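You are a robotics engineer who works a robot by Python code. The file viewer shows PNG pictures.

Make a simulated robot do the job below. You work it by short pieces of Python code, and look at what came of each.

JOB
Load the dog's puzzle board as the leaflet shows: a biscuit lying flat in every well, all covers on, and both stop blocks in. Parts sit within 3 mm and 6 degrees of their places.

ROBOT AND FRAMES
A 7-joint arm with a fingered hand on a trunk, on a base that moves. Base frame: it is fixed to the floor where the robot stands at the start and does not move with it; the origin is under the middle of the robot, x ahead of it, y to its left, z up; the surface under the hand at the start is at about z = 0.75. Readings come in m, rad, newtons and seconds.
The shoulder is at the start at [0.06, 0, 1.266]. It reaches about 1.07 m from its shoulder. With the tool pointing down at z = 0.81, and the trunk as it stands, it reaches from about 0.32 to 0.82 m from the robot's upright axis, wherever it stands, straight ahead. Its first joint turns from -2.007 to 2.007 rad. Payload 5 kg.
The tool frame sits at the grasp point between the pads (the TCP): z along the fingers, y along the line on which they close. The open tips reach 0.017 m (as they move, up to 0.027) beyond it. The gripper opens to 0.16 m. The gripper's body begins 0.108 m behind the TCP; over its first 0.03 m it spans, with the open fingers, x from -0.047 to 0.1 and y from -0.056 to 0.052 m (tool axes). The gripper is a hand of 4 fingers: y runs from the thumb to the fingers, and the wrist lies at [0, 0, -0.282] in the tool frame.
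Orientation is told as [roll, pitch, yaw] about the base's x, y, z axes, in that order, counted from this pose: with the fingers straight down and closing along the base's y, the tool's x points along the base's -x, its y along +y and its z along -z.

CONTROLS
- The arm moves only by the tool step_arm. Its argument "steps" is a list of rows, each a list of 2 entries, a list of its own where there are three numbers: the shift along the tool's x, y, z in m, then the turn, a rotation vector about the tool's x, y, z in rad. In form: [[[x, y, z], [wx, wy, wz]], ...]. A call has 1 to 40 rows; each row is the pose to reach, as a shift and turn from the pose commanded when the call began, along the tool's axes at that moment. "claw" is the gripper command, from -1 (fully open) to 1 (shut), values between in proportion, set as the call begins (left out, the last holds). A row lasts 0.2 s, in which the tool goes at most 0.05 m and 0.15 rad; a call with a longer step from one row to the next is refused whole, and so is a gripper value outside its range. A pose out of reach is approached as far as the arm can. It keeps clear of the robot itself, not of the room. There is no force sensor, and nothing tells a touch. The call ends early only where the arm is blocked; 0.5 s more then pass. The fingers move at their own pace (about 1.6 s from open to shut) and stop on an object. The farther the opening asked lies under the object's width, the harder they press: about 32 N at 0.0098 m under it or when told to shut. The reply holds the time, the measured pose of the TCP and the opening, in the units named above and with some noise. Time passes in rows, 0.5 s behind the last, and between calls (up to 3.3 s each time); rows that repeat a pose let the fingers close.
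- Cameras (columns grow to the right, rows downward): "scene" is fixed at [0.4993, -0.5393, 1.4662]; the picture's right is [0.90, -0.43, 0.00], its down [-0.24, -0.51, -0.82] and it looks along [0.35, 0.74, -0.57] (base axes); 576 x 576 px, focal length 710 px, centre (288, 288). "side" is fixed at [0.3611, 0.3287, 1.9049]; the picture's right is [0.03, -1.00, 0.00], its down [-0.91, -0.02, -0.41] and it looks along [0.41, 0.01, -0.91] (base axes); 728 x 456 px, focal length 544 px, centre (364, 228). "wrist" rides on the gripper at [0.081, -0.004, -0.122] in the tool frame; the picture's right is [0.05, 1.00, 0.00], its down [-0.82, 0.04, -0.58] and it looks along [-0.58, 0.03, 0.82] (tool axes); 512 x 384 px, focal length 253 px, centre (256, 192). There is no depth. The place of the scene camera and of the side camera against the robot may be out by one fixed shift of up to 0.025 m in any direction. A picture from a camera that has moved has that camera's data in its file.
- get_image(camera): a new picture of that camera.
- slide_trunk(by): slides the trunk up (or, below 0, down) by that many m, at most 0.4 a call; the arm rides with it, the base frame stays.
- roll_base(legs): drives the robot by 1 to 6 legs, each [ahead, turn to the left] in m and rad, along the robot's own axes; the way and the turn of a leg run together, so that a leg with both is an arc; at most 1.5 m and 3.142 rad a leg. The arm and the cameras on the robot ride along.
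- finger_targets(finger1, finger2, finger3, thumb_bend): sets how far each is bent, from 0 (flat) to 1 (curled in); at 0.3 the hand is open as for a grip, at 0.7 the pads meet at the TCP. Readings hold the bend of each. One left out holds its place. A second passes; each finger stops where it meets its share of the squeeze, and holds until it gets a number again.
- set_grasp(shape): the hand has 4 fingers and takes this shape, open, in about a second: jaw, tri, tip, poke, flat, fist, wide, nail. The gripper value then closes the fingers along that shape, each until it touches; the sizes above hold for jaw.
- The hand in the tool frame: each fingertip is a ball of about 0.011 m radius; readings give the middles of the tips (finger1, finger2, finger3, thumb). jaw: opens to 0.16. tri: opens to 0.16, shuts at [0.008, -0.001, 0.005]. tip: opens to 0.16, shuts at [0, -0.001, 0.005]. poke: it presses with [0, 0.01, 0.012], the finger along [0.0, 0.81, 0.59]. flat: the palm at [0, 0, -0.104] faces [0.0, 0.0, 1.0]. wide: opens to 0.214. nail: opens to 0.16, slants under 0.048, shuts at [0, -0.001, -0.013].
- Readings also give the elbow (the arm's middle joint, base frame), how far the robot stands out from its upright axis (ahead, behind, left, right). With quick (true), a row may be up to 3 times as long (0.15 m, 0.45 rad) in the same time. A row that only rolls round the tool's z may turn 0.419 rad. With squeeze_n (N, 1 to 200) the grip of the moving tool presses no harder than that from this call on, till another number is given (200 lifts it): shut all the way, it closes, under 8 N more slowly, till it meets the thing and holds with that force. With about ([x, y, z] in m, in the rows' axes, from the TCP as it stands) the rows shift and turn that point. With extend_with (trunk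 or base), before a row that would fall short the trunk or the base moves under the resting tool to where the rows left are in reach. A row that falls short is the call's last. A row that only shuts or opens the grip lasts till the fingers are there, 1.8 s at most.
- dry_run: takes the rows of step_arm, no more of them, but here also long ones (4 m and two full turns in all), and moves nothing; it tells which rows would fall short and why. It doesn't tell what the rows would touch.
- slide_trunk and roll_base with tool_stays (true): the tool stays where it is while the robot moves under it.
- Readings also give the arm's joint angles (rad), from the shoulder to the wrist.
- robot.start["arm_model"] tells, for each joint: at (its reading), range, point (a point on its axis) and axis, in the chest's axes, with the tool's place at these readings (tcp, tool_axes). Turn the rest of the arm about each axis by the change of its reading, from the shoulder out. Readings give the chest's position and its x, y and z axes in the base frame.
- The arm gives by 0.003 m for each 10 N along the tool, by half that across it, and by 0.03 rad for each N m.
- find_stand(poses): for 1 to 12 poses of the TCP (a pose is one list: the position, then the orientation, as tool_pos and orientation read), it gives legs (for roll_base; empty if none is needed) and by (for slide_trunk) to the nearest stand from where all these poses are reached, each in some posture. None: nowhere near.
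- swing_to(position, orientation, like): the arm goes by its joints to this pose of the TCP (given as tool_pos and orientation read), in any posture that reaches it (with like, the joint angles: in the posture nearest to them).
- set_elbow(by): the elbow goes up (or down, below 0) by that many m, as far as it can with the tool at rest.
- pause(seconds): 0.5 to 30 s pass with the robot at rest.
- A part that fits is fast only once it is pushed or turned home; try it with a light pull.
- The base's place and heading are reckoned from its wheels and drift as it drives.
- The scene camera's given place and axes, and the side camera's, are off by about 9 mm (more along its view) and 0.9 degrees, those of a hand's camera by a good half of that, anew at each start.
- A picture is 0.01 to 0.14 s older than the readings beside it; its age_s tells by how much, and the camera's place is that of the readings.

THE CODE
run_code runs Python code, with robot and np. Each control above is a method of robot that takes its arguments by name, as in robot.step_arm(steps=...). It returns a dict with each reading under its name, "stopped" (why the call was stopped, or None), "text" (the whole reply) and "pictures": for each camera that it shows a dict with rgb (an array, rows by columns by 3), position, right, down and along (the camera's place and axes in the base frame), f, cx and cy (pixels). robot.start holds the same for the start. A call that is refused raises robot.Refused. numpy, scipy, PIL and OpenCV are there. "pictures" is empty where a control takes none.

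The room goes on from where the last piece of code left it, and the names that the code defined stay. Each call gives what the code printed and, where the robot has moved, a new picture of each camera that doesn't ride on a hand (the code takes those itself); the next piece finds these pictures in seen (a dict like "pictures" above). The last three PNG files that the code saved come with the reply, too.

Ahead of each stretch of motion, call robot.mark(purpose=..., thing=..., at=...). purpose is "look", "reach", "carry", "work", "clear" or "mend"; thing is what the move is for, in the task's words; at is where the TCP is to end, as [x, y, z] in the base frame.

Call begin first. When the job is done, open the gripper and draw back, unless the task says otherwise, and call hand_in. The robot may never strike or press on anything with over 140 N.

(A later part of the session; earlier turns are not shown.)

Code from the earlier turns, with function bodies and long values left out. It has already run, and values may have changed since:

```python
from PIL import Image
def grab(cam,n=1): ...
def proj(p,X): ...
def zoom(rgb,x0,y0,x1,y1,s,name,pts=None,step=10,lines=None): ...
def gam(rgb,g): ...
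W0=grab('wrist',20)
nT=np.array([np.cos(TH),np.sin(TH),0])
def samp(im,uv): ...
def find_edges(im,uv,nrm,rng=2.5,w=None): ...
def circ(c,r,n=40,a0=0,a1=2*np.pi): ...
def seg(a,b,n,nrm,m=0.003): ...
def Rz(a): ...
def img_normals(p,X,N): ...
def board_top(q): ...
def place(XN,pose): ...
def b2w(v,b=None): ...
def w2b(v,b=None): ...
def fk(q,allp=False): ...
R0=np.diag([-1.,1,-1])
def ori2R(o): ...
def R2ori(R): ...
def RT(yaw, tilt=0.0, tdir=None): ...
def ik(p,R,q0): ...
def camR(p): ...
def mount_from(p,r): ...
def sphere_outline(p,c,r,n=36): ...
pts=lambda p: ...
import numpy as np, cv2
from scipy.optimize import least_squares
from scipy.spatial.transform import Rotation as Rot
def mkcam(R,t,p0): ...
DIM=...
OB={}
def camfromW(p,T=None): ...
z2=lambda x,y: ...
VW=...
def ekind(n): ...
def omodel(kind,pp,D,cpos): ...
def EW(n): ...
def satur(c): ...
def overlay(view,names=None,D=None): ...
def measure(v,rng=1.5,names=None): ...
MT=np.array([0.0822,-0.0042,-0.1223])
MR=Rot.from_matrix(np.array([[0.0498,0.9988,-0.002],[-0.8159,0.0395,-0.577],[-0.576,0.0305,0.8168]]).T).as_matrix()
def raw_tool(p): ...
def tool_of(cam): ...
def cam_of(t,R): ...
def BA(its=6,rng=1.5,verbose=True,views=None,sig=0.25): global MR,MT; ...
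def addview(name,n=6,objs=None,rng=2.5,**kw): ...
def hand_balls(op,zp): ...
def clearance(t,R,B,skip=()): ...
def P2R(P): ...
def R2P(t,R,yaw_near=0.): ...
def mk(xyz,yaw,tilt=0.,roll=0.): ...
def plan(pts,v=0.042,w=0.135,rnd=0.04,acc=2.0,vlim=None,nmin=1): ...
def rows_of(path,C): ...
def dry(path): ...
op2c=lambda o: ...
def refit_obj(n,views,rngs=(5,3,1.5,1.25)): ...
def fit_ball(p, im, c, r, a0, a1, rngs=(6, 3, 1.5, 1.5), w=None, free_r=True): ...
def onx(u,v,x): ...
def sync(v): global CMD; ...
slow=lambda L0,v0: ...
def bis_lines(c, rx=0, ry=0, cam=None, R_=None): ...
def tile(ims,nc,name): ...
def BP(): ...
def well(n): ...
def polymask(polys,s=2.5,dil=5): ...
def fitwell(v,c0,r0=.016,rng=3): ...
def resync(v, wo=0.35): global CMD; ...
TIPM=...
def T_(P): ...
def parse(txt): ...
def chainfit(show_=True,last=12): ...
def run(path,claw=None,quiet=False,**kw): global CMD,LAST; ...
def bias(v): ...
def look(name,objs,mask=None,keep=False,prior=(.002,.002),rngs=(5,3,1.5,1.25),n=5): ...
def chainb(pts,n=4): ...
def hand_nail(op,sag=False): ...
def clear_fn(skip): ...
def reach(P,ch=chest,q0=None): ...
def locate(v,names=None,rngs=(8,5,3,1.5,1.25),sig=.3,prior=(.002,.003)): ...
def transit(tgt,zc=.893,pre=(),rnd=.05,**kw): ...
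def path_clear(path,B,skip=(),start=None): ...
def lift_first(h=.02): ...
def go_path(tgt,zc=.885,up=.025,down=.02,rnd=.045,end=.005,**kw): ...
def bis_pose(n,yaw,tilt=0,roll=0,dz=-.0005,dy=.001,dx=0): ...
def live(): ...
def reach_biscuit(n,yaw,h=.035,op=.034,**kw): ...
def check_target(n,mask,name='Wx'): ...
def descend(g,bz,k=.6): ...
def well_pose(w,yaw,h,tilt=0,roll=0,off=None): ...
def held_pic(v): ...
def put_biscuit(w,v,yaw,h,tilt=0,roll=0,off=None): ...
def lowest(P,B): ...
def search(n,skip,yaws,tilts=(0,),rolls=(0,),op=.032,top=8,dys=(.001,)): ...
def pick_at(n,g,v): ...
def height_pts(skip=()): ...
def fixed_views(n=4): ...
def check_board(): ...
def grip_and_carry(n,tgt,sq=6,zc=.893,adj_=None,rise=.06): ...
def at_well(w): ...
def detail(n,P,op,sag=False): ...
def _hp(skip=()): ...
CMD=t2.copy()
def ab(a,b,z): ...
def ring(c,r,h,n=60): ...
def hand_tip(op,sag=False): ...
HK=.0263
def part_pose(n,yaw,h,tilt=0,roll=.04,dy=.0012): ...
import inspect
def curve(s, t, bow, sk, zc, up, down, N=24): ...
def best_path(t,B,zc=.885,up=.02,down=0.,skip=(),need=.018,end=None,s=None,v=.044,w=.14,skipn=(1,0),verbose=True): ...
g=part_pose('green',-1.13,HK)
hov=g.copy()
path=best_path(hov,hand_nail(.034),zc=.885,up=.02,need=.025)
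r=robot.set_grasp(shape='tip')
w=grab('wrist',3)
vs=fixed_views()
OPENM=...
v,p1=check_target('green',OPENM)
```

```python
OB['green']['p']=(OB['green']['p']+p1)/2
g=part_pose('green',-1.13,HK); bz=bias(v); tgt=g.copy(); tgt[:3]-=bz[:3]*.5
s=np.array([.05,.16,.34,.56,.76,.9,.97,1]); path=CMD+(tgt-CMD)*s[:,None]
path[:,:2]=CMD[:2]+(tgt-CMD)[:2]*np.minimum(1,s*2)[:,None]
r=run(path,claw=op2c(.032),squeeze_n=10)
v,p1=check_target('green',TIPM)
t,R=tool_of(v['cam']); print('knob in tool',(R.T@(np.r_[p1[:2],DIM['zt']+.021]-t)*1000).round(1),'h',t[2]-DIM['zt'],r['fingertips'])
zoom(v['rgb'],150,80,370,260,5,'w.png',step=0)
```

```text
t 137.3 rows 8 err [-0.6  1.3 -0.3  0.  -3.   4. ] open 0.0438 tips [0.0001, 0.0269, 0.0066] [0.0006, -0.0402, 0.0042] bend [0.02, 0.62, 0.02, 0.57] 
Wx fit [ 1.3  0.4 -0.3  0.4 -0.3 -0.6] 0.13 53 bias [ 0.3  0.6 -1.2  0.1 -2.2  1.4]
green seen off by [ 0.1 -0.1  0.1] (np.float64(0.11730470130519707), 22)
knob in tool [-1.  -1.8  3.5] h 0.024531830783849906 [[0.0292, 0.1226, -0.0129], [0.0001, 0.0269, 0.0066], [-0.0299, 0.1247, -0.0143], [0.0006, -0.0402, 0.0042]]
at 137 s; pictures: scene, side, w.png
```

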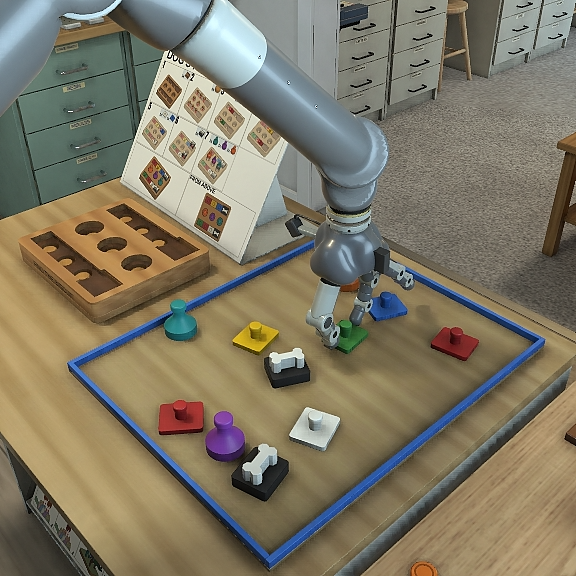

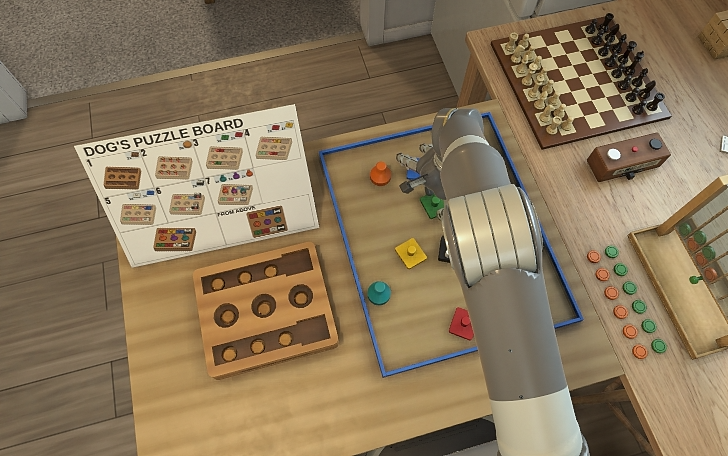

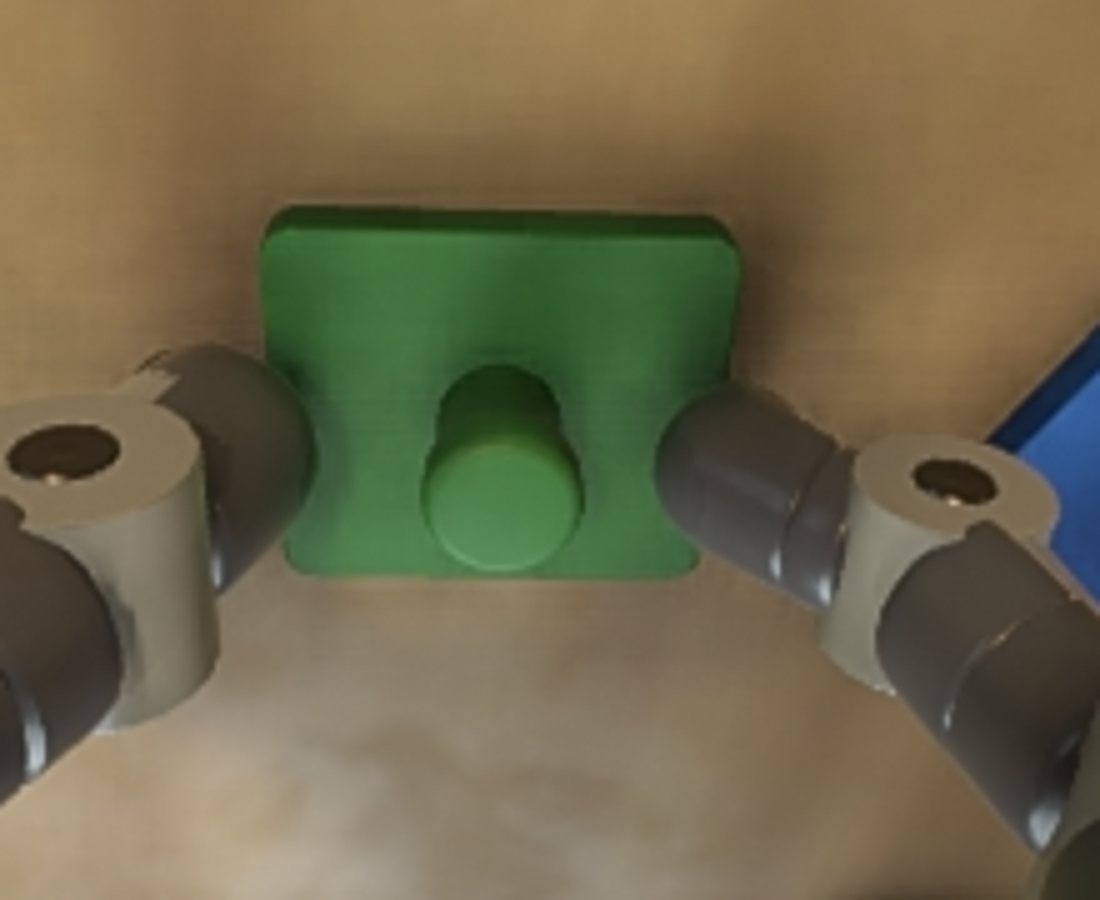

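```python
r0=robot.get_image(camera='wrist'); print(r0.get('fingertips'),r0.get('gripper_width'))
tgt=CMD.copy(); tgt[:3]+=P2R(CMD)@np.array([-.0011,-.0004,-.0012])
r=run([tgt])
v,p1=check_target('green',TIPM)
t,R=tool_of(v['cam']); print('knob in tool',(R.T@(np.r_[p1[:2],DIM['zt']+.021]-t)*1000).round(1),'h',t[2]-DIM['zt'],r['fingertips'])
```

```text
None None
t 138.2 rows 1 err [-0.9  1.7  0.9  0.  -1.   4. ] open 0.033 tips [-0.0001, 0.0252, 0.0064] [0.0003, -0.0297, 0.0035] bend [0.01, 0.63, 0.02, 0.61] 
Wx fit [ 0.6  0.2  0.8  0.2 -0.5 -0.6] 0.11 53 bias [-0.6 -0.1 -0.2  1.  -1.5  2.7]
green seen off by [-0.  -0.   6.6] (np.float64(0.1378188866911659), 23)
knob in tool [ 0.5 -0.5  5.7] h 0.0266769262032317 [[0.03, 0.1245, -0.015], [-0.0001, 0.0252, 0.0064], [-0.0299, 0.1247, -0.0143], [0.0003, -0.0297, 0.0035]]
at 138 s; pictures: scene, side
```

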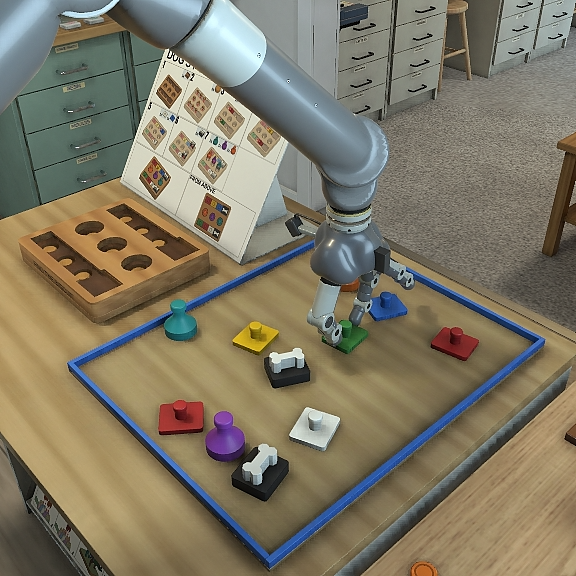

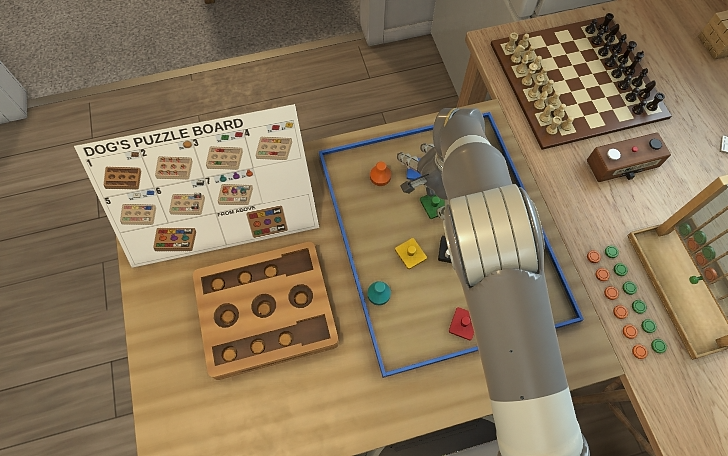

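```python
v,p1=check_target('green',TIPM); vG=look('G0',live(),TIPM,n=10)
SM=dict(W=DIM['sW'],L=DIM['sL'],H=DIM['sH'],kH=DIM['kH'],kR=DIM['kR'],sR=.0077)
def sl_parts(S,cl):
    # edges of a slider in its own frame (origin: middle of the underside), seen from cl
    W,L,H=S['W'],S['L'],S['H']; out={}
    for e in(-1,1):
        vis=cl[0]*e>W/2
        out['x%+d'%e]=seg([e*W/2,-L/2,0 if vis else H],[e*W/2,L/2,0 if vis else H],24,[e,0,0],.005)
        if vis: out['xt']=seg([e*W/2,-L/2,H],[e*W/2,L/2,H],24,[e,0,0],.005)
        vis=cl[1]*e>L/2
        out['y%+d'%e]=seg([-W/2,e*L/2,0 if vis else H],[W/2,e*L/2,0 if vis else H],20,[0,e,0],.005)
    a=np.arctan2(cl[1],cl[0])
    out['head']=circ([0,0,S['kH']],S['kR'],20,a+np.pi/2,a+1.5*np.pi)
    out['foot']=circ([0,0,H],S['sR'],14,a-1.3,a+1.3)
    return out
pose=np.r_[p1[:2],DIM['zt'],p1[2]]; cl=Rz(pose[3]).T@(vG['cam']['position']-pose[:3]); print(cl)
ps=sl_parts(SM,cl); lines=[]; 
for k,XN in ps.items():
    X,N=place(XN,pose); uv,n=img_normals(vG['cam'],X,N); e,m=find_edges(vG['im'],uv,n,1.5); ok=~TIPM[e[:,1].astype(int),e[:,0].astype(int)]
    print(k,ok.sum(),((e-uv)*n).sum(1)[ok].round(2),m[ok].round())
    lines+=[[p,p+.15] for p in e[ok]]
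zoom(gam(vG['rgb']),190,100,320,210,9,'w.png',step=0,lines=lines)
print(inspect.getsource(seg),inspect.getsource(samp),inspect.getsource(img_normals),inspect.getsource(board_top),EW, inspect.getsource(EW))
```

```text
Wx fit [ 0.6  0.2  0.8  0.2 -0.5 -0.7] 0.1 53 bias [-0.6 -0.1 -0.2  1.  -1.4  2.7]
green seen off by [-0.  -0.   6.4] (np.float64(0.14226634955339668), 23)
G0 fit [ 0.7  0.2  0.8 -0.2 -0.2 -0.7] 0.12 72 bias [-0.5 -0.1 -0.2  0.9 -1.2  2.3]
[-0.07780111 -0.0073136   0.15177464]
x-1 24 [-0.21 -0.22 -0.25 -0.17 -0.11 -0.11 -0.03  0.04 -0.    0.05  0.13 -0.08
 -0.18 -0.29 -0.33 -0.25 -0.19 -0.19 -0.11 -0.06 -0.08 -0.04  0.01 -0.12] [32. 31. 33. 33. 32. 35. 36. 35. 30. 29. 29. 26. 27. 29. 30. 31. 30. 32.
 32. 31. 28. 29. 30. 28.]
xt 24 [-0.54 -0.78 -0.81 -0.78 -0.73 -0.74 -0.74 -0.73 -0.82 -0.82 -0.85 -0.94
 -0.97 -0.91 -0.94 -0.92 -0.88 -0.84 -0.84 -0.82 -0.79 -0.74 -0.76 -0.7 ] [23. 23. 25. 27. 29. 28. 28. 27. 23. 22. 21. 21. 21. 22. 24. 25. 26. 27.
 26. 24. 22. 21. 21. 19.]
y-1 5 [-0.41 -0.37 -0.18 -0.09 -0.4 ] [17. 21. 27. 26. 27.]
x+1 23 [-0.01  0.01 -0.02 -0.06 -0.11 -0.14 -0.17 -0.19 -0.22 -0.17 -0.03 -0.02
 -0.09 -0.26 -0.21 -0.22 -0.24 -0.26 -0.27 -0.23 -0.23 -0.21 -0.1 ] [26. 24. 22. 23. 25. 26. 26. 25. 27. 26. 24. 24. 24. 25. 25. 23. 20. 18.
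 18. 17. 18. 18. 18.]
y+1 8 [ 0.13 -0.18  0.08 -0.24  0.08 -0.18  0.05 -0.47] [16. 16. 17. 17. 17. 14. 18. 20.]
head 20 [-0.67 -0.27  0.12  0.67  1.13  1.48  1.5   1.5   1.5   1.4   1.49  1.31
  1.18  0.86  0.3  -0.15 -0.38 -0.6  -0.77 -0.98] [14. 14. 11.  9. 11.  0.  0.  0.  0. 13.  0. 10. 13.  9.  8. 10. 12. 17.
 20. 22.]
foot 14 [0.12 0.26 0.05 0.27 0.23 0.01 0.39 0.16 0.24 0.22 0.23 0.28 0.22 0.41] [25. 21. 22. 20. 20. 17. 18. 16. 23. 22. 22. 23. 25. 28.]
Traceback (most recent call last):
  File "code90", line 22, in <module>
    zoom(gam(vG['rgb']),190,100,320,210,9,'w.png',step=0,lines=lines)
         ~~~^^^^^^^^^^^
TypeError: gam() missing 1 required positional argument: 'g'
at 138 s; pictures: none, as the robot has not moved
```

```python
zoom(gam(vG['rgb'],.7),190,100,320,210,9,'w.png',step=0,lines=lines)
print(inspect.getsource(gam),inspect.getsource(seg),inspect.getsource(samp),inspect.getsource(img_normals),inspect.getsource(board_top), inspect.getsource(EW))
```

```text
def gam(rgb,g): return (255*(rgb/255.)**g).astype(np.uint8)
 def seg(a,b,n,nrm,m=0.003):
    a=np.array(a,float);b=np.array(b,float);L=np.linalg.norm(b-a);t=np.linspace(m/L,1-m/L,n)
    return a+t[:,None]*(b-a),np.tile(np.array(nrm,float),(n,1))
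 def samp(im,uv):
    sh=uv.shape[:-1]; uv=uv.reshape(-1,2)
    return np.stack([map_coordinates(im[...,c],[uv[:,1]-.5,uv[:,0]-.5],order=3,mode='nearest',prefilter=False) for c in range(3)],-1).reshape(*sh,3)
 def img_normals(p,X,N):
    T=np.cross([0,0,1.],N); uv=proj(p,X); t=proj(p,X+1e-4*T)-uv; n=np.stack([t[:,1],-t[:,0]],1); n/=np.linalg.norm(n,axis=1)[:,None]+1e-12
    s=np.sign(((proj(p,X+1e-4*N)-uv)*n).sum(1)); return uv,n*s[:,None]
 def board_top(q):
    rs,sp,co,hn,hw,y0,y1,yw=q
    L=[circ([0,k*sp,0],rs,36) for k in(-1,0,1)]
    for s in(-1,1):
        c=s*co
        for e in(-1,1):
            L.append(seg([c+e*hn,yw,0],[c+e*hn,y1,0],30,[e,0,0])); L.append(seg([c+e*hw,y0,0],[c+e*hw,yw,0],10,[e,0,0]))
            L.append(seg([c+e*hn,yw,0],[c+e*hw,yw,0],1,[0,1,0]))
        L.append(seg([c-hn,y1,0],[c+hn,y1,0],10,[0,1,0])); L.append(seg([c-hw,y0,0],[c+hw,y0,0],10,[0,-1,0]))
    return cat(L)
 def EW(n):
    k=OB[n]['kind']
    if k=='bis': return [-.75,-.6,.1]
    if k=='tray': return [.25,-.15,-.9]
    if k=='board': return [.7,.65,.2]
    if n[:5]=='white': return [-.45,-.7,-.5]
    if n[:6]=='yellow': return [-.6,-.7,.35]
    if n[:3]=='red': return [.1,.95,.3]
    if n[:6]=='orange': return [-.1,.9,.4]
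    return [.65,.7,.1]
at 138 s; pictures: w.png
```

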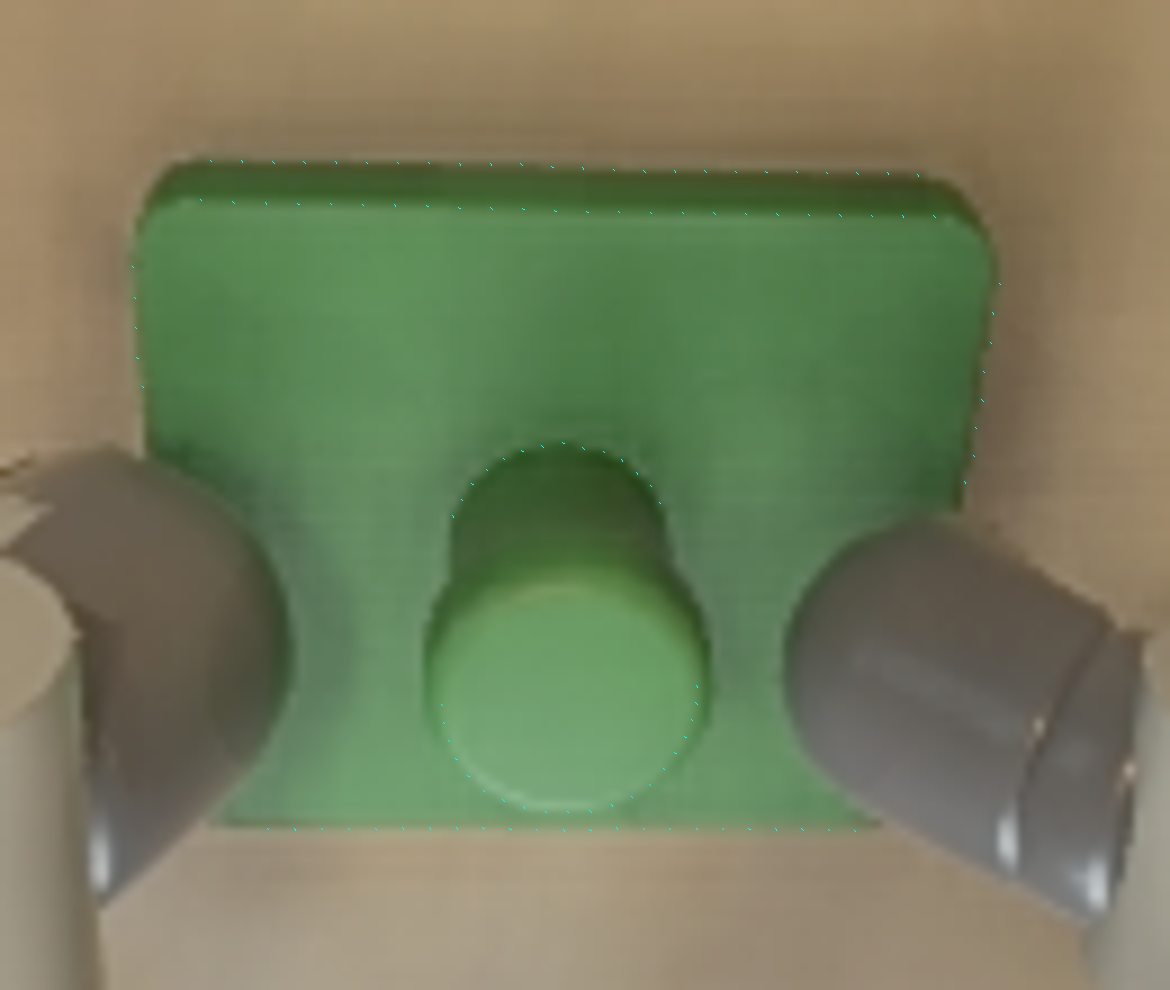

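```python
def edges_of(cam,parts,t,R):
    X=np.vstack([p[0] for p in parts.values()]); N=np.vstack([p[1] for p in parts.values()]); lab=np.concatenate([[k]*len(p[0]) for k,p in parts.items()])
    T=np.cross([0,0,1.],N)@R.T; X=X@R.T+t; N=N@R.T
    uv=proj(cam,X); tt=proj(cam,X+1e-4*T)-uv; n=np.stack([tt[:,1],-tt[:,0]],1); n/=np.linalg.norm(n,axis=1)[:,None]+1e-12
    s=np.sign(((proj(cam,X+1e-4*N)-uv)*n).sum(1)); return uv,n*s[:,None],lab
SM.update(H=.008,kH=.0288,kR=.008)
keys=['W','L','H','kH','kR','sR']; x=np.r_[pose[0],pose[1],pose[3],[SM[k] for k in keys]]
for it in range(3):
    def mdl(x): return edges_of(vG['cam'],sl_parts(dict(zip(keys,x[3:])),cl),np.r_[x[:2],DIM['zt']],Rz(x[2]))
    uv,n,lab=mdl(x); e,m=find_edges(vG['im'],uv,n,1.5); ok=(m>6)&~TIPM[e[:,1].astype(int),e[:,0].astype(int)]
    s=least_squares(lambda y:((mdl(y)[0]-e)*n).sum(1)[ok],x,loss='cauchy',f_scale=.2,x_scale=1e-3); x=s.x
print(dict(zip(keys,(x[3:]*1000).round(2))),(x[:3]-pose[[0,1,3]])*1000,np.median(np.abs(s.fun)))
for k in np.unique(lab): print(k,s.fun[lab[ok]==k].round(2))
```

```text
{'W': np.float64(49.29), 'L': np.float64(57.28), 'H': np.float64(8.01), 'kH': np.float64(29.76), 'kR': np.float64(8.11), 'sR': np.float64(7.91)} [-0.26300571  0.36079004 -0.20014744] 0.08463568099826374
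foot [ 0.15 -0.03  0.14 -0.12 -0.08  0.13 -0.25  0.01 -0.08 -0.05  0.03  0.01
  0.1  -0.02]
head [-0.06 -0.02 -0.08 -0.21 -0.23 -0.11 -0.   -0.05  0.33  0.45  0.68  0.89
  0.98  0.8   0.63  0.36]
x+1 [-0.15 -0.18 -0.14 -0.11 -0.06 -0.02  0.01  0.03  0.06  0.01 -0.13 -0.14
 -0.07  0.1   0.05  0.07  0.08  0.1   0.11  0.07  0.08  0.06 -0.03]
x-1 [ 0.12  0.12  0.14  0.05 -0.   -0.01 -0.08 -0.15 -0.11 -0.17 -0.25 -0.04
  0.04  0.16  0.22  0.14  0.08  0.08  0.01 -0.05 -0.03 -0.07 -0.12 -0.1 ]
xt [-0.23 -0.03 -0.   -0.04 -0.08 -0.07 -0.07 -0.08  0.01  0.01  0.04  0.13
  0.17  0.1   0.12  0.12  0.07  0.03  0.04  0.01 -0.02 -0.07 -0.05 -0.1 ]
y+1 [-0.27 -0.06 -0.25 -0.04 -0.31 -0.02 -0.29  0.26]
y-1 [ 0.32  0.15  0.   -0.01  0.25  0.15]
at 138 s; pictures: none, as the robot has not moved
```

```python
SM=dict(zip(keys,x[3:])); SM['kR']=.0083; SM['kH']=.0295
robot.mark(purpose='reach',thing='green slider',at=CMD[:3].round(4).tolist())
r=run([CMD,CMD],claw=1,squeeze_n=10); print(r['fingertips'])
vH=look('G1',[o for o in live() if o!='green'],TIPM,n=6)
zoom(gam(vH['rgb'],.7),190,100,320,210,9,'w.png',step=10)
```

```text
t 139.7 rows 2 err [-1.   1.8  0.7  0.  -3.   4. ] open 0.0195 tips [0.0001, 0.0167, 0.0049] [-0.0002, -0.02, 0.0028] bend [0.17, 0.68, 0.17, 0.65] 
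[[0.0304, 0.1072, -0.0025], [0.0001, 0.0167, 0.0049], [-0.0302, 0.1072, -0.0023], [-0.0002, -0.02, 0.0028]]
G1 fit [ 0.7  0.1  0.6  0.1 -0.6 -1.1] 0.09 53 bias [-0.6 -0.1 -0.6  0.7 -1.3  2.2]
at 140 s; pictures: scene, side, w.png
```

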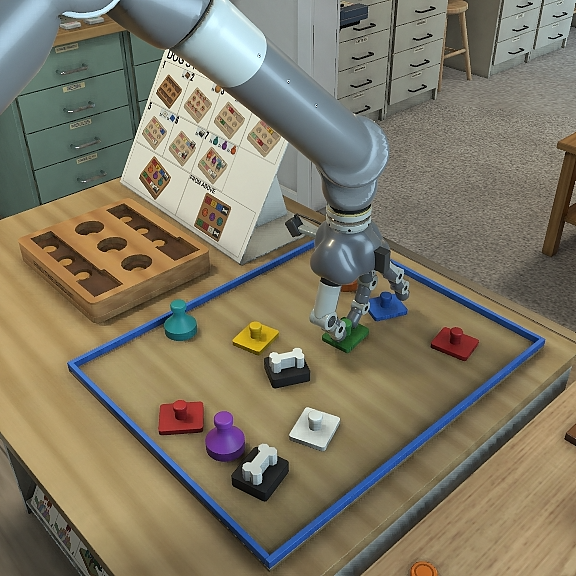

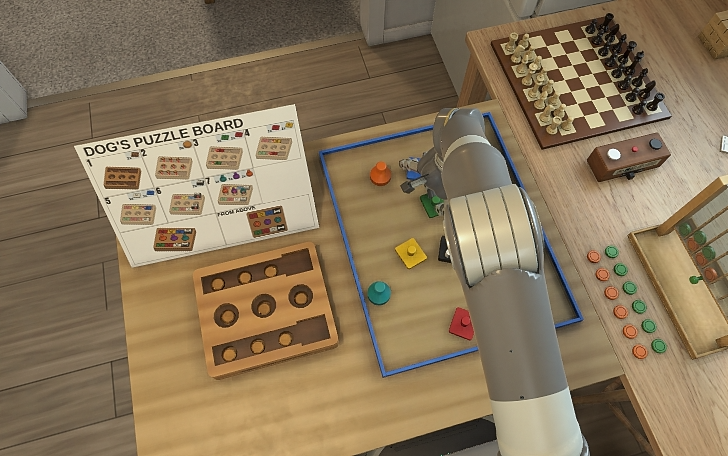

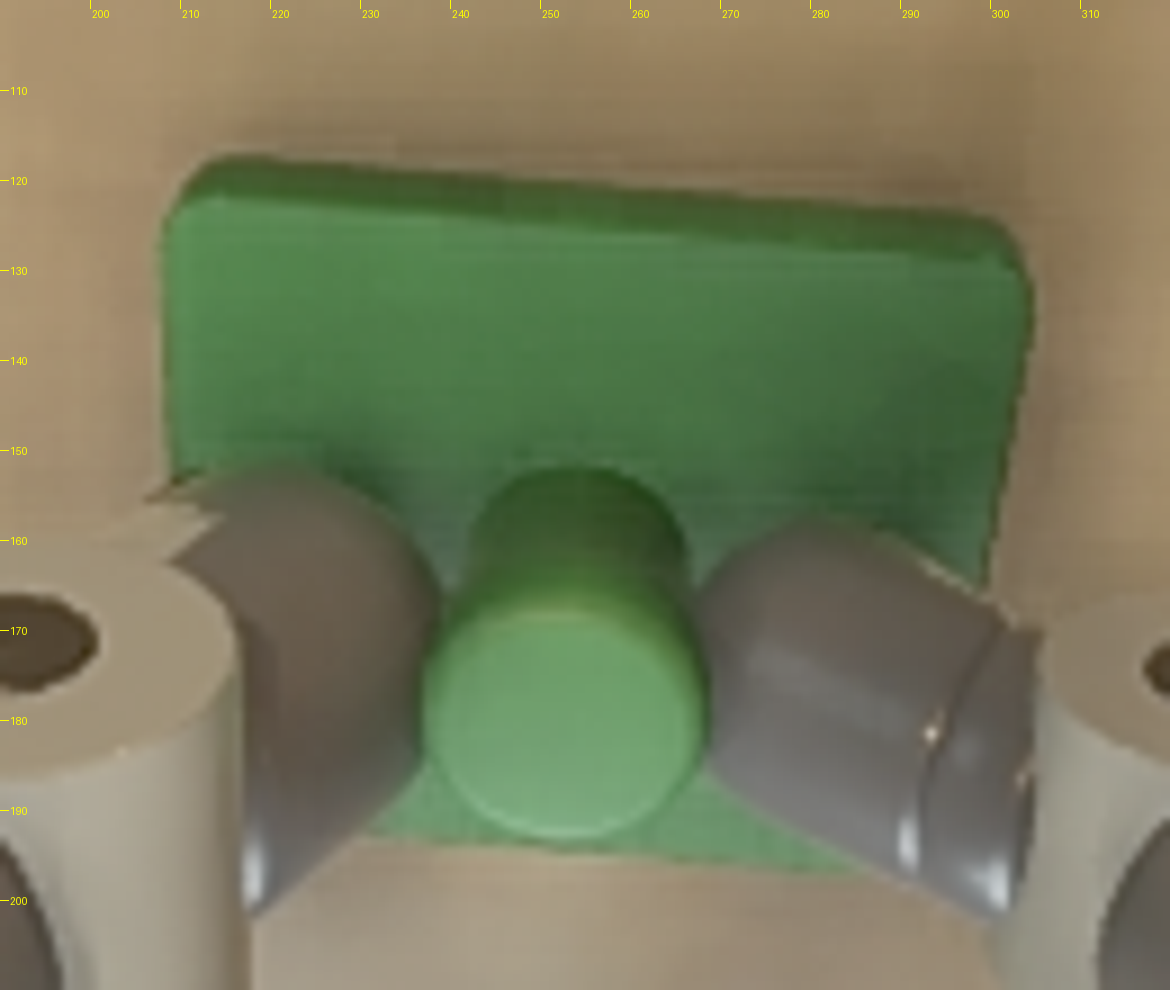

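```python
HOLDM=polymask([[(0,260),(8,225),(50,195),(120,165),(190,160),(204,153),(212,150),(224,149),(233,154),(240,163),(240,170),(235,176),(237,186),(229,196),(219,206),(215,235),(160,270),(150,340),(180,384),(0,384)],
 [(512,125),(440,160),(400,190),(345,170),(320,163),(303,166),(290,156),(278,155),(269,161),(266,168),(270,176),(268,188),(280,197),(298,205),(330,240),(370,270),(355,384),(512,384)],[(150,384),(200,362),(300,355),(380,365),(380,384)]])
def camT_now(): return mkcam(MR,MT,W0)
RT0=R0.T  # part frame (z up) in the tool frame, when level and aligned
def held_fit(v,parts_fn,h0,mask,rngs=(5,3,1.5,1.25),skip=(),wts=None,prior=(.003,.1),thr=6):
    # pose of the held part in the tool frame: h=(t,R)
    c=camT_now(); t0,Rr=h0; x=np.zeros(6)
    pose=lambda x:(t0+x[:3],Rot.from_rotvec(x[3:]).as_matrix()@Rr)
    cl=Rr.T@(c['position']-t0); parts={k:p for k,p in parts_fn(cl).items() if k not in skip}
    for rng in rngs:
        uv,n,lab=edges_of(c,parts,*pose(x)); rg=np.where(np.isin(lab,['x-1','xt','x+1t']),min(rng,2.2),rng)
        e,m=find_edges(v['im'],uv,n,rng); e2,m2=find_edges(v['im'],uv,n,min(rng,2.2)); k=rg<rng; e[k]=e2[k]; m[k]=m2[k]
        ok=(m>thr)&~mask[e[:,1].astype(int),e[:,0].astype(int)]&~mask[uv[:,1].astype(int),uv[:,0].astype(int)]; fs=max(.25,rng/5)
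        w=np.array([(wts or {}).get(l,1.) for l in lab])
        f=lambda y:np.r_[(((edges_of(c,parts,*pose(y))[0]-e)*n).sum(1)*w)[ok],y[:3]/prior[0]*.25,y[3:]/prior[1]*.25]
        s=least_squares(f,x,loss='cauchy',f_scale=fs,x_scale=1e-3); x=s.x
    J=s.jac; sd=np.sqrt(np.diag(np.linalg.inv(J.T@J)))*.25
    return pose(x),dict(res=np.median(np.abs(s.fun[:-6])),n=ok.sum(),e=e[ok],sd=sd,by={k:(int((lab[ok]==k).sum()),round(float(np.median(s.fun[:-6][lab[ok]==k])),2)) for k in np.unique(lab[ok])})
def held_world(v,h):
    t,R=tool_of(v['cam']); return t+R@h[0],R@h[1]
def eul(R): return Rot.from_matrix(R).as_euler('ZYX')
t,R=tool_of(vH['cam']); p=OB['green']['p']; h0=(R.T@(np.r_[p[:2],DIM['zt']]-t),R.T@Rz(p[2]))
for dy in(-.05,.05):
    h,I=held_fit(vH,lambda cl:sl_parts(SM,cl),(h0[0],h0[1]@Rz(dy)),HOLDM,wts={'head':.5})
    tw,Rw=held_world(vH,h); print((h[0]*1000).round(2),'world',((tw-np.r_[p[:2],DIM['zt']])*1000).round(2),(eul(Rw)-[p[2],0,0]).round(4),I['res'],I['n'],(I['sd']*1000).round(2),I['by'])
zoom(gam(vH['rgb'],.7),190,100,320,210,9,'w.png',step=0,lines=[[p,p+.15] for p in I['e']])
```

```text
[ 0.78  0.58 23.81] world [1.42 1.03 2.51] [-0.0216 -0.0009  0.0951] 0.12627445628032882 117 [0.1  0.09 0.18 7.47 3.37 3.89] {np.str_('foot'): (14, -0.02), np.str_('head'): (16, 0.08), np.str_('x+1'): (19, -0.02), np.str_('x-1'): (24, -0.12), np.str_('xt'): (24, 0.07), np.str_('y+1'): (11, 0.07), np.str_('y-1'): (9, -0.06)}
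[ 0.79  0.61 23.81] world [1.44 1.05 2.52] [-0.0203 -0.0007  0.0983] 0.12566824271913019 118 [0.1  0.08 0.18 6.8  3.42 3.67] {np.str_('foot'): (14, -0.01), np.str_('head'): (16, 0.08), np.str_('x+1'): (19, -0.03), np.str_('x-1'): (24, -0.11), np.str_('xt'): (24, 0.07), np.str_('y+1'): (11, 0.07), np.str_('y-1'): (10, 0.0)}
at 140 s; pictures: w.png
```

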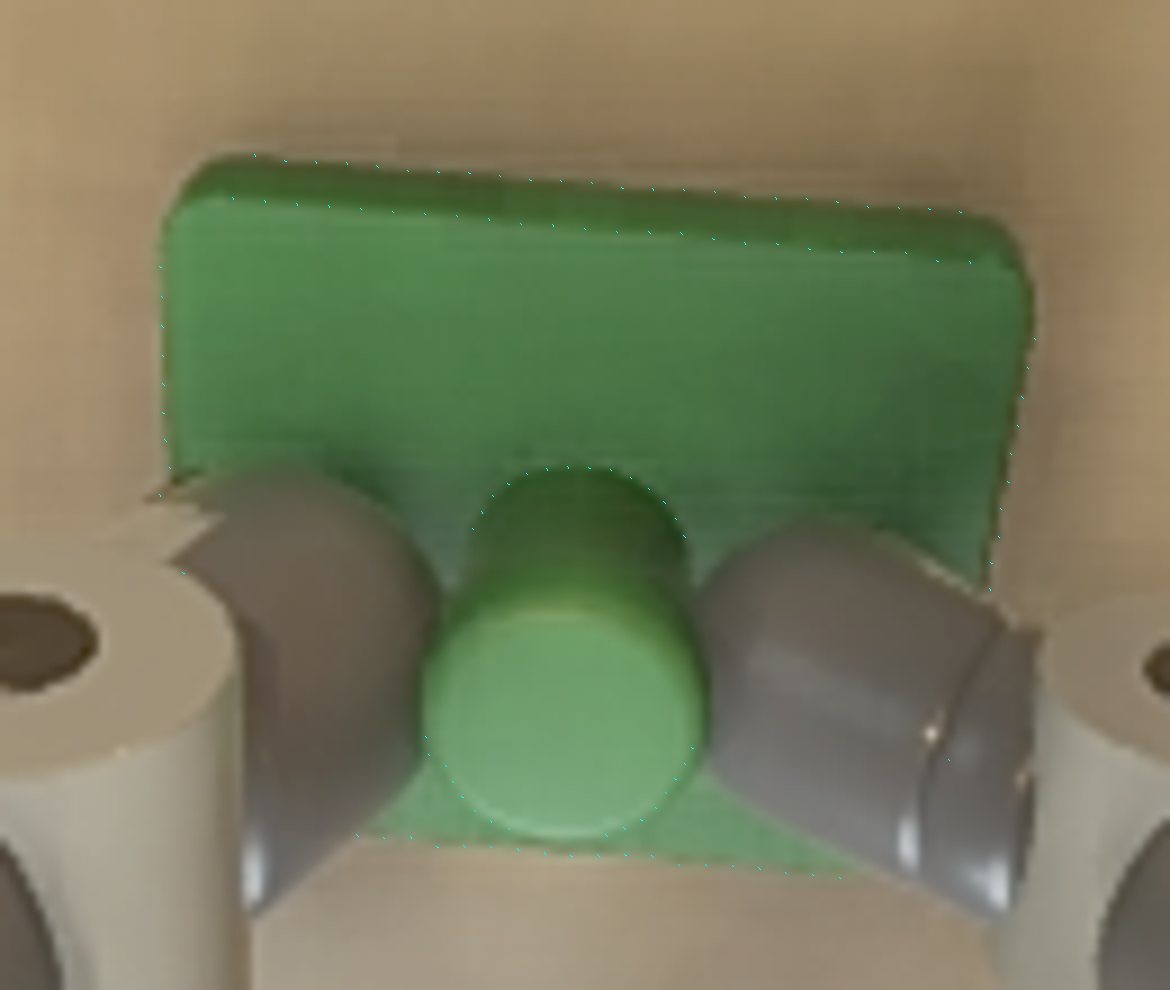

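```python
HELD=h; OB['green']['gone']=True
YW=(DIM['y0']+DIM['yw'])/2
def tool_for(ts,Rs,h): 
    R=Rs@h[1].T; return R2P(ts-R@h[0],R,CMD[3] if False else .3)
def Rx(a): return Rot.from_euler('x',a).as_matrix()
def Ry(a): return Rot.from_euler('y',a).as_matrix()
def chan_pose(side,y,z,h,roll=0.,dx=0.):
    b=BP(); return tool_for(b2w([side*DIM['co']+dx,y,z],b),Rz(b[3])@Rx(roll),h)
def held_balls(h,W=.05,L=.058,H=.008):
    return [(h[0]+h[1]@np.array([i*(W/2-.004),j*(L/2-.004),z]),.0045) for i in(-1,0,1) for j in(-1,0,1) for z in np.arange(.004,H,.004)]
hov=chan_pose(-1,YW,.009,HELD,roll=.06); print(hov.round(4))
B=hand_tip(.018,True)+held_balls(HELD)
path=best_path(hov,B,zc=.895,up=.03,down=.012,need=.02,end=.005,skipn=(1,1))
print(path.round(3)); print(dry(path))
```

```text
[ 0.6288  0.4225  0.8554  0.3099 -0.0026  0.004 ]
bow 0 skew 0 clear 0.0292 teal rows 14
[[ 9.370e-01  1.660e-01  8.310e-01 -1.129e+00 -0.000e+00  4.000e-02]
 [ 9.250e-01  1.760e-01  8.650e-01 -1.070e+00 -0.000e+00  3.900e-02]
 [ 9.000e-01  1.970e-01  8.900e-01 -9.550e-01 -0.000e+00  3.600e-02]
 [ 8.720e-01  2.200e-01  8.950e-01 -8.240e-01 -1.000e-03  3.200e-02]
 [ 8.440e-01  2.430e-01  8.950e-01 -6.940e-01 -1.000e-03  2.900e-02]
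 [ 8.160e-01  2.670e-01  8.950e-01 -5.630e-01 -1.000e-03  2.600e-02]
 [ 7.880e-01  2.900e-01  8.950e-01 -4.320e-01 -1.000e-03  2.300e-02]
 [ 7.600e-01  3.130e-01  8.950e-01 -3.020e-01 -1.000e-03  1.900e-02]
 [ 7.320e-01  3.370e-01  8.950e-01 -1.710e-01 -2.000e-03  1.600e-02]
 [ 7.040e-01  3.600e-01  8.950e-01 -4.100e-02 -2.000e-03  1.300e-02]
 [ 6.760e-01  3.830e-01  8.940e-01  9.000e-02 -2.000e-03  9.000e-03]
 [ 6.480e-01  4.070e-01  8.830e-01  2.210e-01 -2.000e-03  6.000e-03]
 [ 6.290e-01  4.220e-01  8.640e-01  3.070e-01 -3.000e-03  4.000e-03]
 [ 6.290e-01  4.230e-01  8.550e-01  3.100e-01 -3.000e-03  4.000e-03]]
every row is in reach
fingertips at the last pose, as now bent (base frame): [[0.567, 0.517, 0.857], [0.623, 0.44, 0.85], [0.624, 0.535, 0.857], [0.634, 0.405, 0.852]]
at 140 s; pictures: scene, side
```

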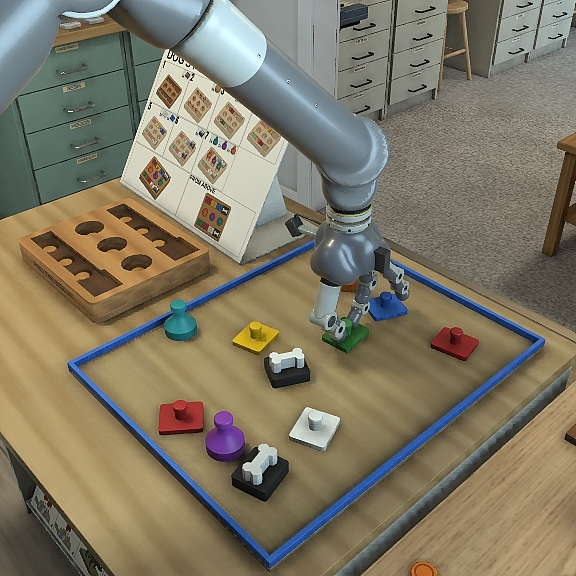

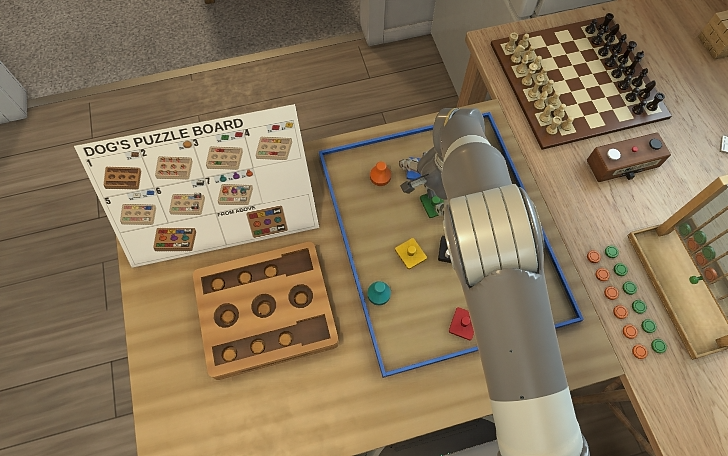

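```python
path=np.vstack([path[:-1],path[-1]+[0,0,.0025,0,0,0],path[-1]])
robot.mark(purpose='carry',thing='green slider',at=chan_pose(-1,YW,-.010,HELD,roll=.06)[:3].round(4).tolist())
r=run(path); print(r['fingertips'])
v=addview('H',n=6,objs=['board'],mask=HOLDM,sr=.004,sp=.001); VW.pop('H')
h,I=held_fit(v,lambda cl:sl_parts(SM,cl),HELD,HOLDM,wts={'head':.5}); print((h[0]*1000).round(2),eul(R0@h[1]).round(4),eul(R0@HELD[1]).round(4),I['res'],I['by'])
zoom(gam(v['rgb'],.8),130,40,450,340,3.5,'w.png',step=0,lines=[[p,p+.3] for p in np.vstack([I['e'],overlay(v,['board'])])])
```

```text
t 143.0 rows 15 err [-1.8  2.  -1.7 -4.9  1.6  0. ] open 0.0194 tips [0.0001, 0.0167, 0.0049] [-0.0002, -0.02, 0.0028] bend [0.26, 0.68, 0.24, 0.65] 
[[0.0296, 0.0947, 0.0053], [0.0001, 0.0167, 0.0049], [-0.0305, 0.0981, 0.0042], [-0.0002, -0.02, 0.0028]]
[ 0.86  0.85 23.82] [-0.0086 -0.0135  0.0634] [-0.0133 -0.0026  0.056 ] 0.1193997088438211 {np.str_('foot'): (12, 0.29), np.str_('head'): (10, -0.07), np.str_('x+1'): (20, 0.02), np.str_('x-1'): (24, 0.0), np.str_('xt'): (21, -0.0), np.str_('y+1'): (10, 0.14), np.str_('y-1'): (8, 0.02)}
at 143 s; pictures: scene, side, w.png
```

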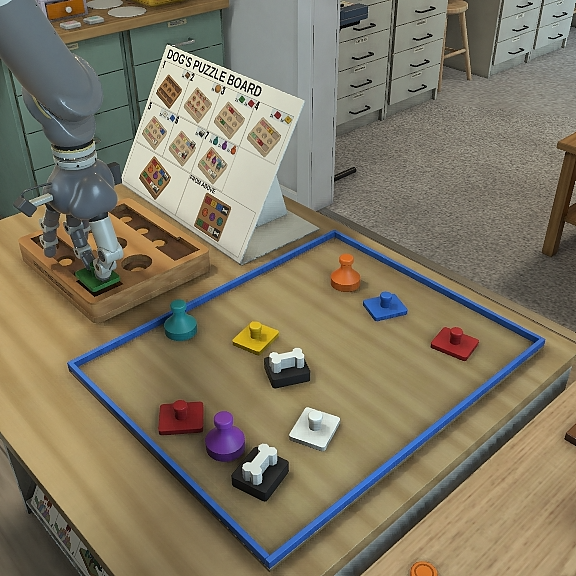

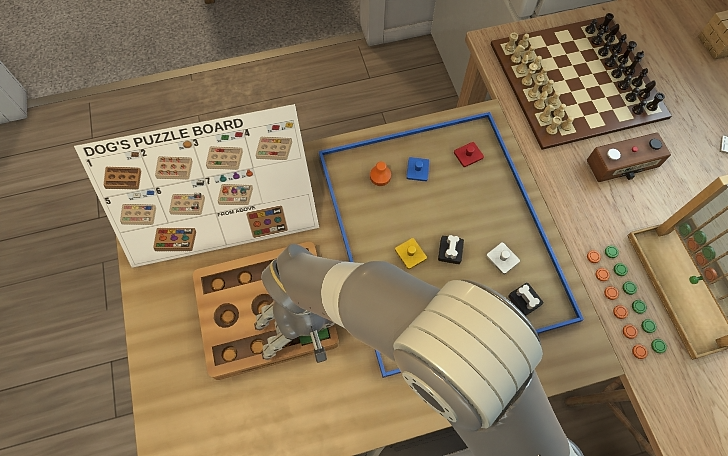

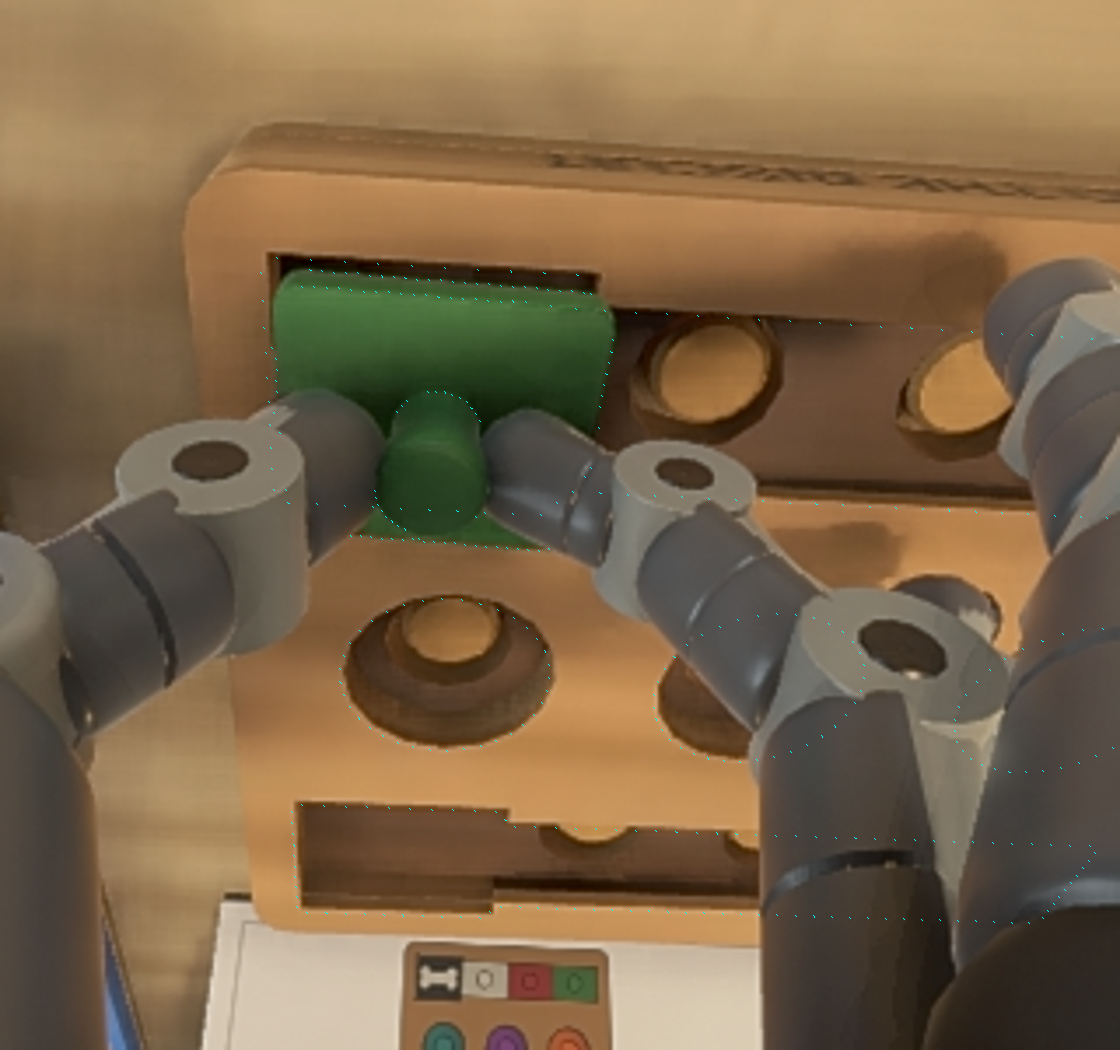

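```python
z2=lambda L:[(130+x/3.5,40+y/3.5) for x,y in L]
HB=polymask([z2([(390,440),(365,395),(320,380),(270,395),(210,412),(120,440),(105,490),(35,530),(0,525)])+[(50,195),(8,225),(0,260),(0,384),(180,384),(160,320)]+z2([(105,780),(230,665),(315,625),(320,570),(385,510)]),
 z2([(475,440),(500,408),(540,400),(600,430),(680,430),(762,465),(772,528),(835,578),(900,565),(960,565),(1005,598),(1038,550),(990,450),(1000,400),(972,340),(992,275),(1070,245),(1120,250)])+[(512,110),(512,384),(340,384)]+z2([(750,1050),(742,760),(632,625),(585,605),(585,575),(480,520)]),[(150,384),(200,362),(300,355),(380,365),(380,384)]])
def part_mask(h,dims,pad=2):
    c=camT_now(); W,L,H,kH=dims; m=np.zeros((384,512),np.uint8)
    for X in([[i*W/2,j*L/2,z] for i in(-1,1) for j in(-1,1) for z in(0,H)],[[i*.01,j*.01,z] for i in(-1,1) for j in(-1,1) for z in(H,kH)]):
        cv2.fillConvexPoly(m,cv2.convexHull(proj(c,np.array(X)@h[1].T+h[0]).round().astype(np.int32)),1)
    return cv2.dilate(m,np.ones((2*pad+1,)*2,np.uint8))>0
EXTRA=[]   # boxes (board frame) of parts already placed, masked out when the board is located
def placed_mask(cam):
    m=np.zeros((384,512),np.uint8)
    for X in EXTRA:
        Xw=b2w(X,BP())
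        if ((Xw-cam['position'])@cam['along']).min()>.02: cv2.fillConvexPoly(m,cv2.convexHull(proj(cam,Xw).round().astype(np.int32)),1)
    return cv2.dilate(m,np.ones((5,5),np.uint8))>0
def in_board(v,h):
    t,R=held_world(v,h); b=BP(); return w2b(t,b),eul(Rz(b[3]).T@R)
def see_slider(n=6,save=True,rngs=(3,1.5,1.25),brngs=(4,2.5,1.5,1.25),skip=()):
    global HELD
    v=addview('H',n=n,objs=['board'],sr=.004,sp=.001); VW.pop('H')
    h,I=held_fit(v,lambda cl:sl_parts(SM,cl),HELD,HOLDM,wts={'head':.5},rngs=rngs,skip=skip); HELD=h
    v['mask']=HB|part_mask(h,(.05,.058,.008,.03))|placed_mask(v['cam']); d,e,k=locate(v,rngs=brngs,prior=(.003,.004))
    p,a=in_board(v,h); side=np.sign(p[0])
    print('held',(h[0]*1000).round(2),eul(R0@h[1]).round(3),'res',round(I['res'],2),I['n'],'| board fit',(d*1000).round(1),round(e,2),k,'bias',(bias(v)*1000).round(1))
    print('slider from the opening',((p-[side*DIM['co'],YW,0])*1000).round(2),'yaw,pitch,roll',a.round(4))
    if save:
        M=measure(v,1.25); zoom(gam(v['rgb'],.8),170,80,390,260,5,'w.png',step=0,lines=[[q,q+.25] for q in np.vstack([I['e'],M['board'][1]])])
    return v,p,a
v,p,a=see_slider()
M=measure(v,1.25)['board']; X=omodel('board',OB['board']['p'],DIM,None)[0][M[0]]; rr=((proj(v['cam'],X)-M[1])*M[2]).sum(1); Xb=w2b(X,BP())
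for x_,r_ in zip(Xb,rr):
    if x_[0]<-.04: print((x_[:2]*1000).round(),round(r_,2),end='; ')
```

```text
held [ 0.84  0.86 23.85] [-0.008 -0.014  0.064] res 0.12 104 | board fit [ 0.7 -1.2  0.5  0.3 -1.7  0.8] 0.1 141 bias [-1.4  1.5 -0.9 -3.   1.4 -3.8]
slider from the opening [-0.9   1.99  8.09] yaw,pitch,roll [ 0.0022 -0.0129  0.0646]
[-96. -49.] -0.05; [-96. -43.] 0.04; [-96. -37.] -0.05; [-96. -31.] -0.06; [-96. -26.] -0.28; [-96. -20.] -0.06; [-96. -14.] -0.25; [-96.  -8.] -0.13; [-96.  50.] 0.18; [-96.  73.] -0.1; [-96.  78.] -0.09; [-102. -114.] 0.01; [-102. -108.] 0.17; [-102. -102.] -0.07; [-102.  -96.] 0.03; [-102.  -90.] 0.19; [-102.  -84.] -0.07; [-102.  -78.] 0.22; [-102.  -72.] -0.07; [-102.  -66.] 0.08; [-102.  -60.] -0.02; [-56. -14.] 0.07; [-56.  -8.] -0.23; [-56.  -2.] -0.08; [-56.   3.] -0.18; [-56.   9.] -0.23; [-56.  15.] 0.05; [-56.  21.] -0.35; [-56.  26.] -0.14; [-56.  32.] 0.02; [-56.  38.] -0.28; [-56.  44.] -0.1;
at 143 s; pictures: w.png
```

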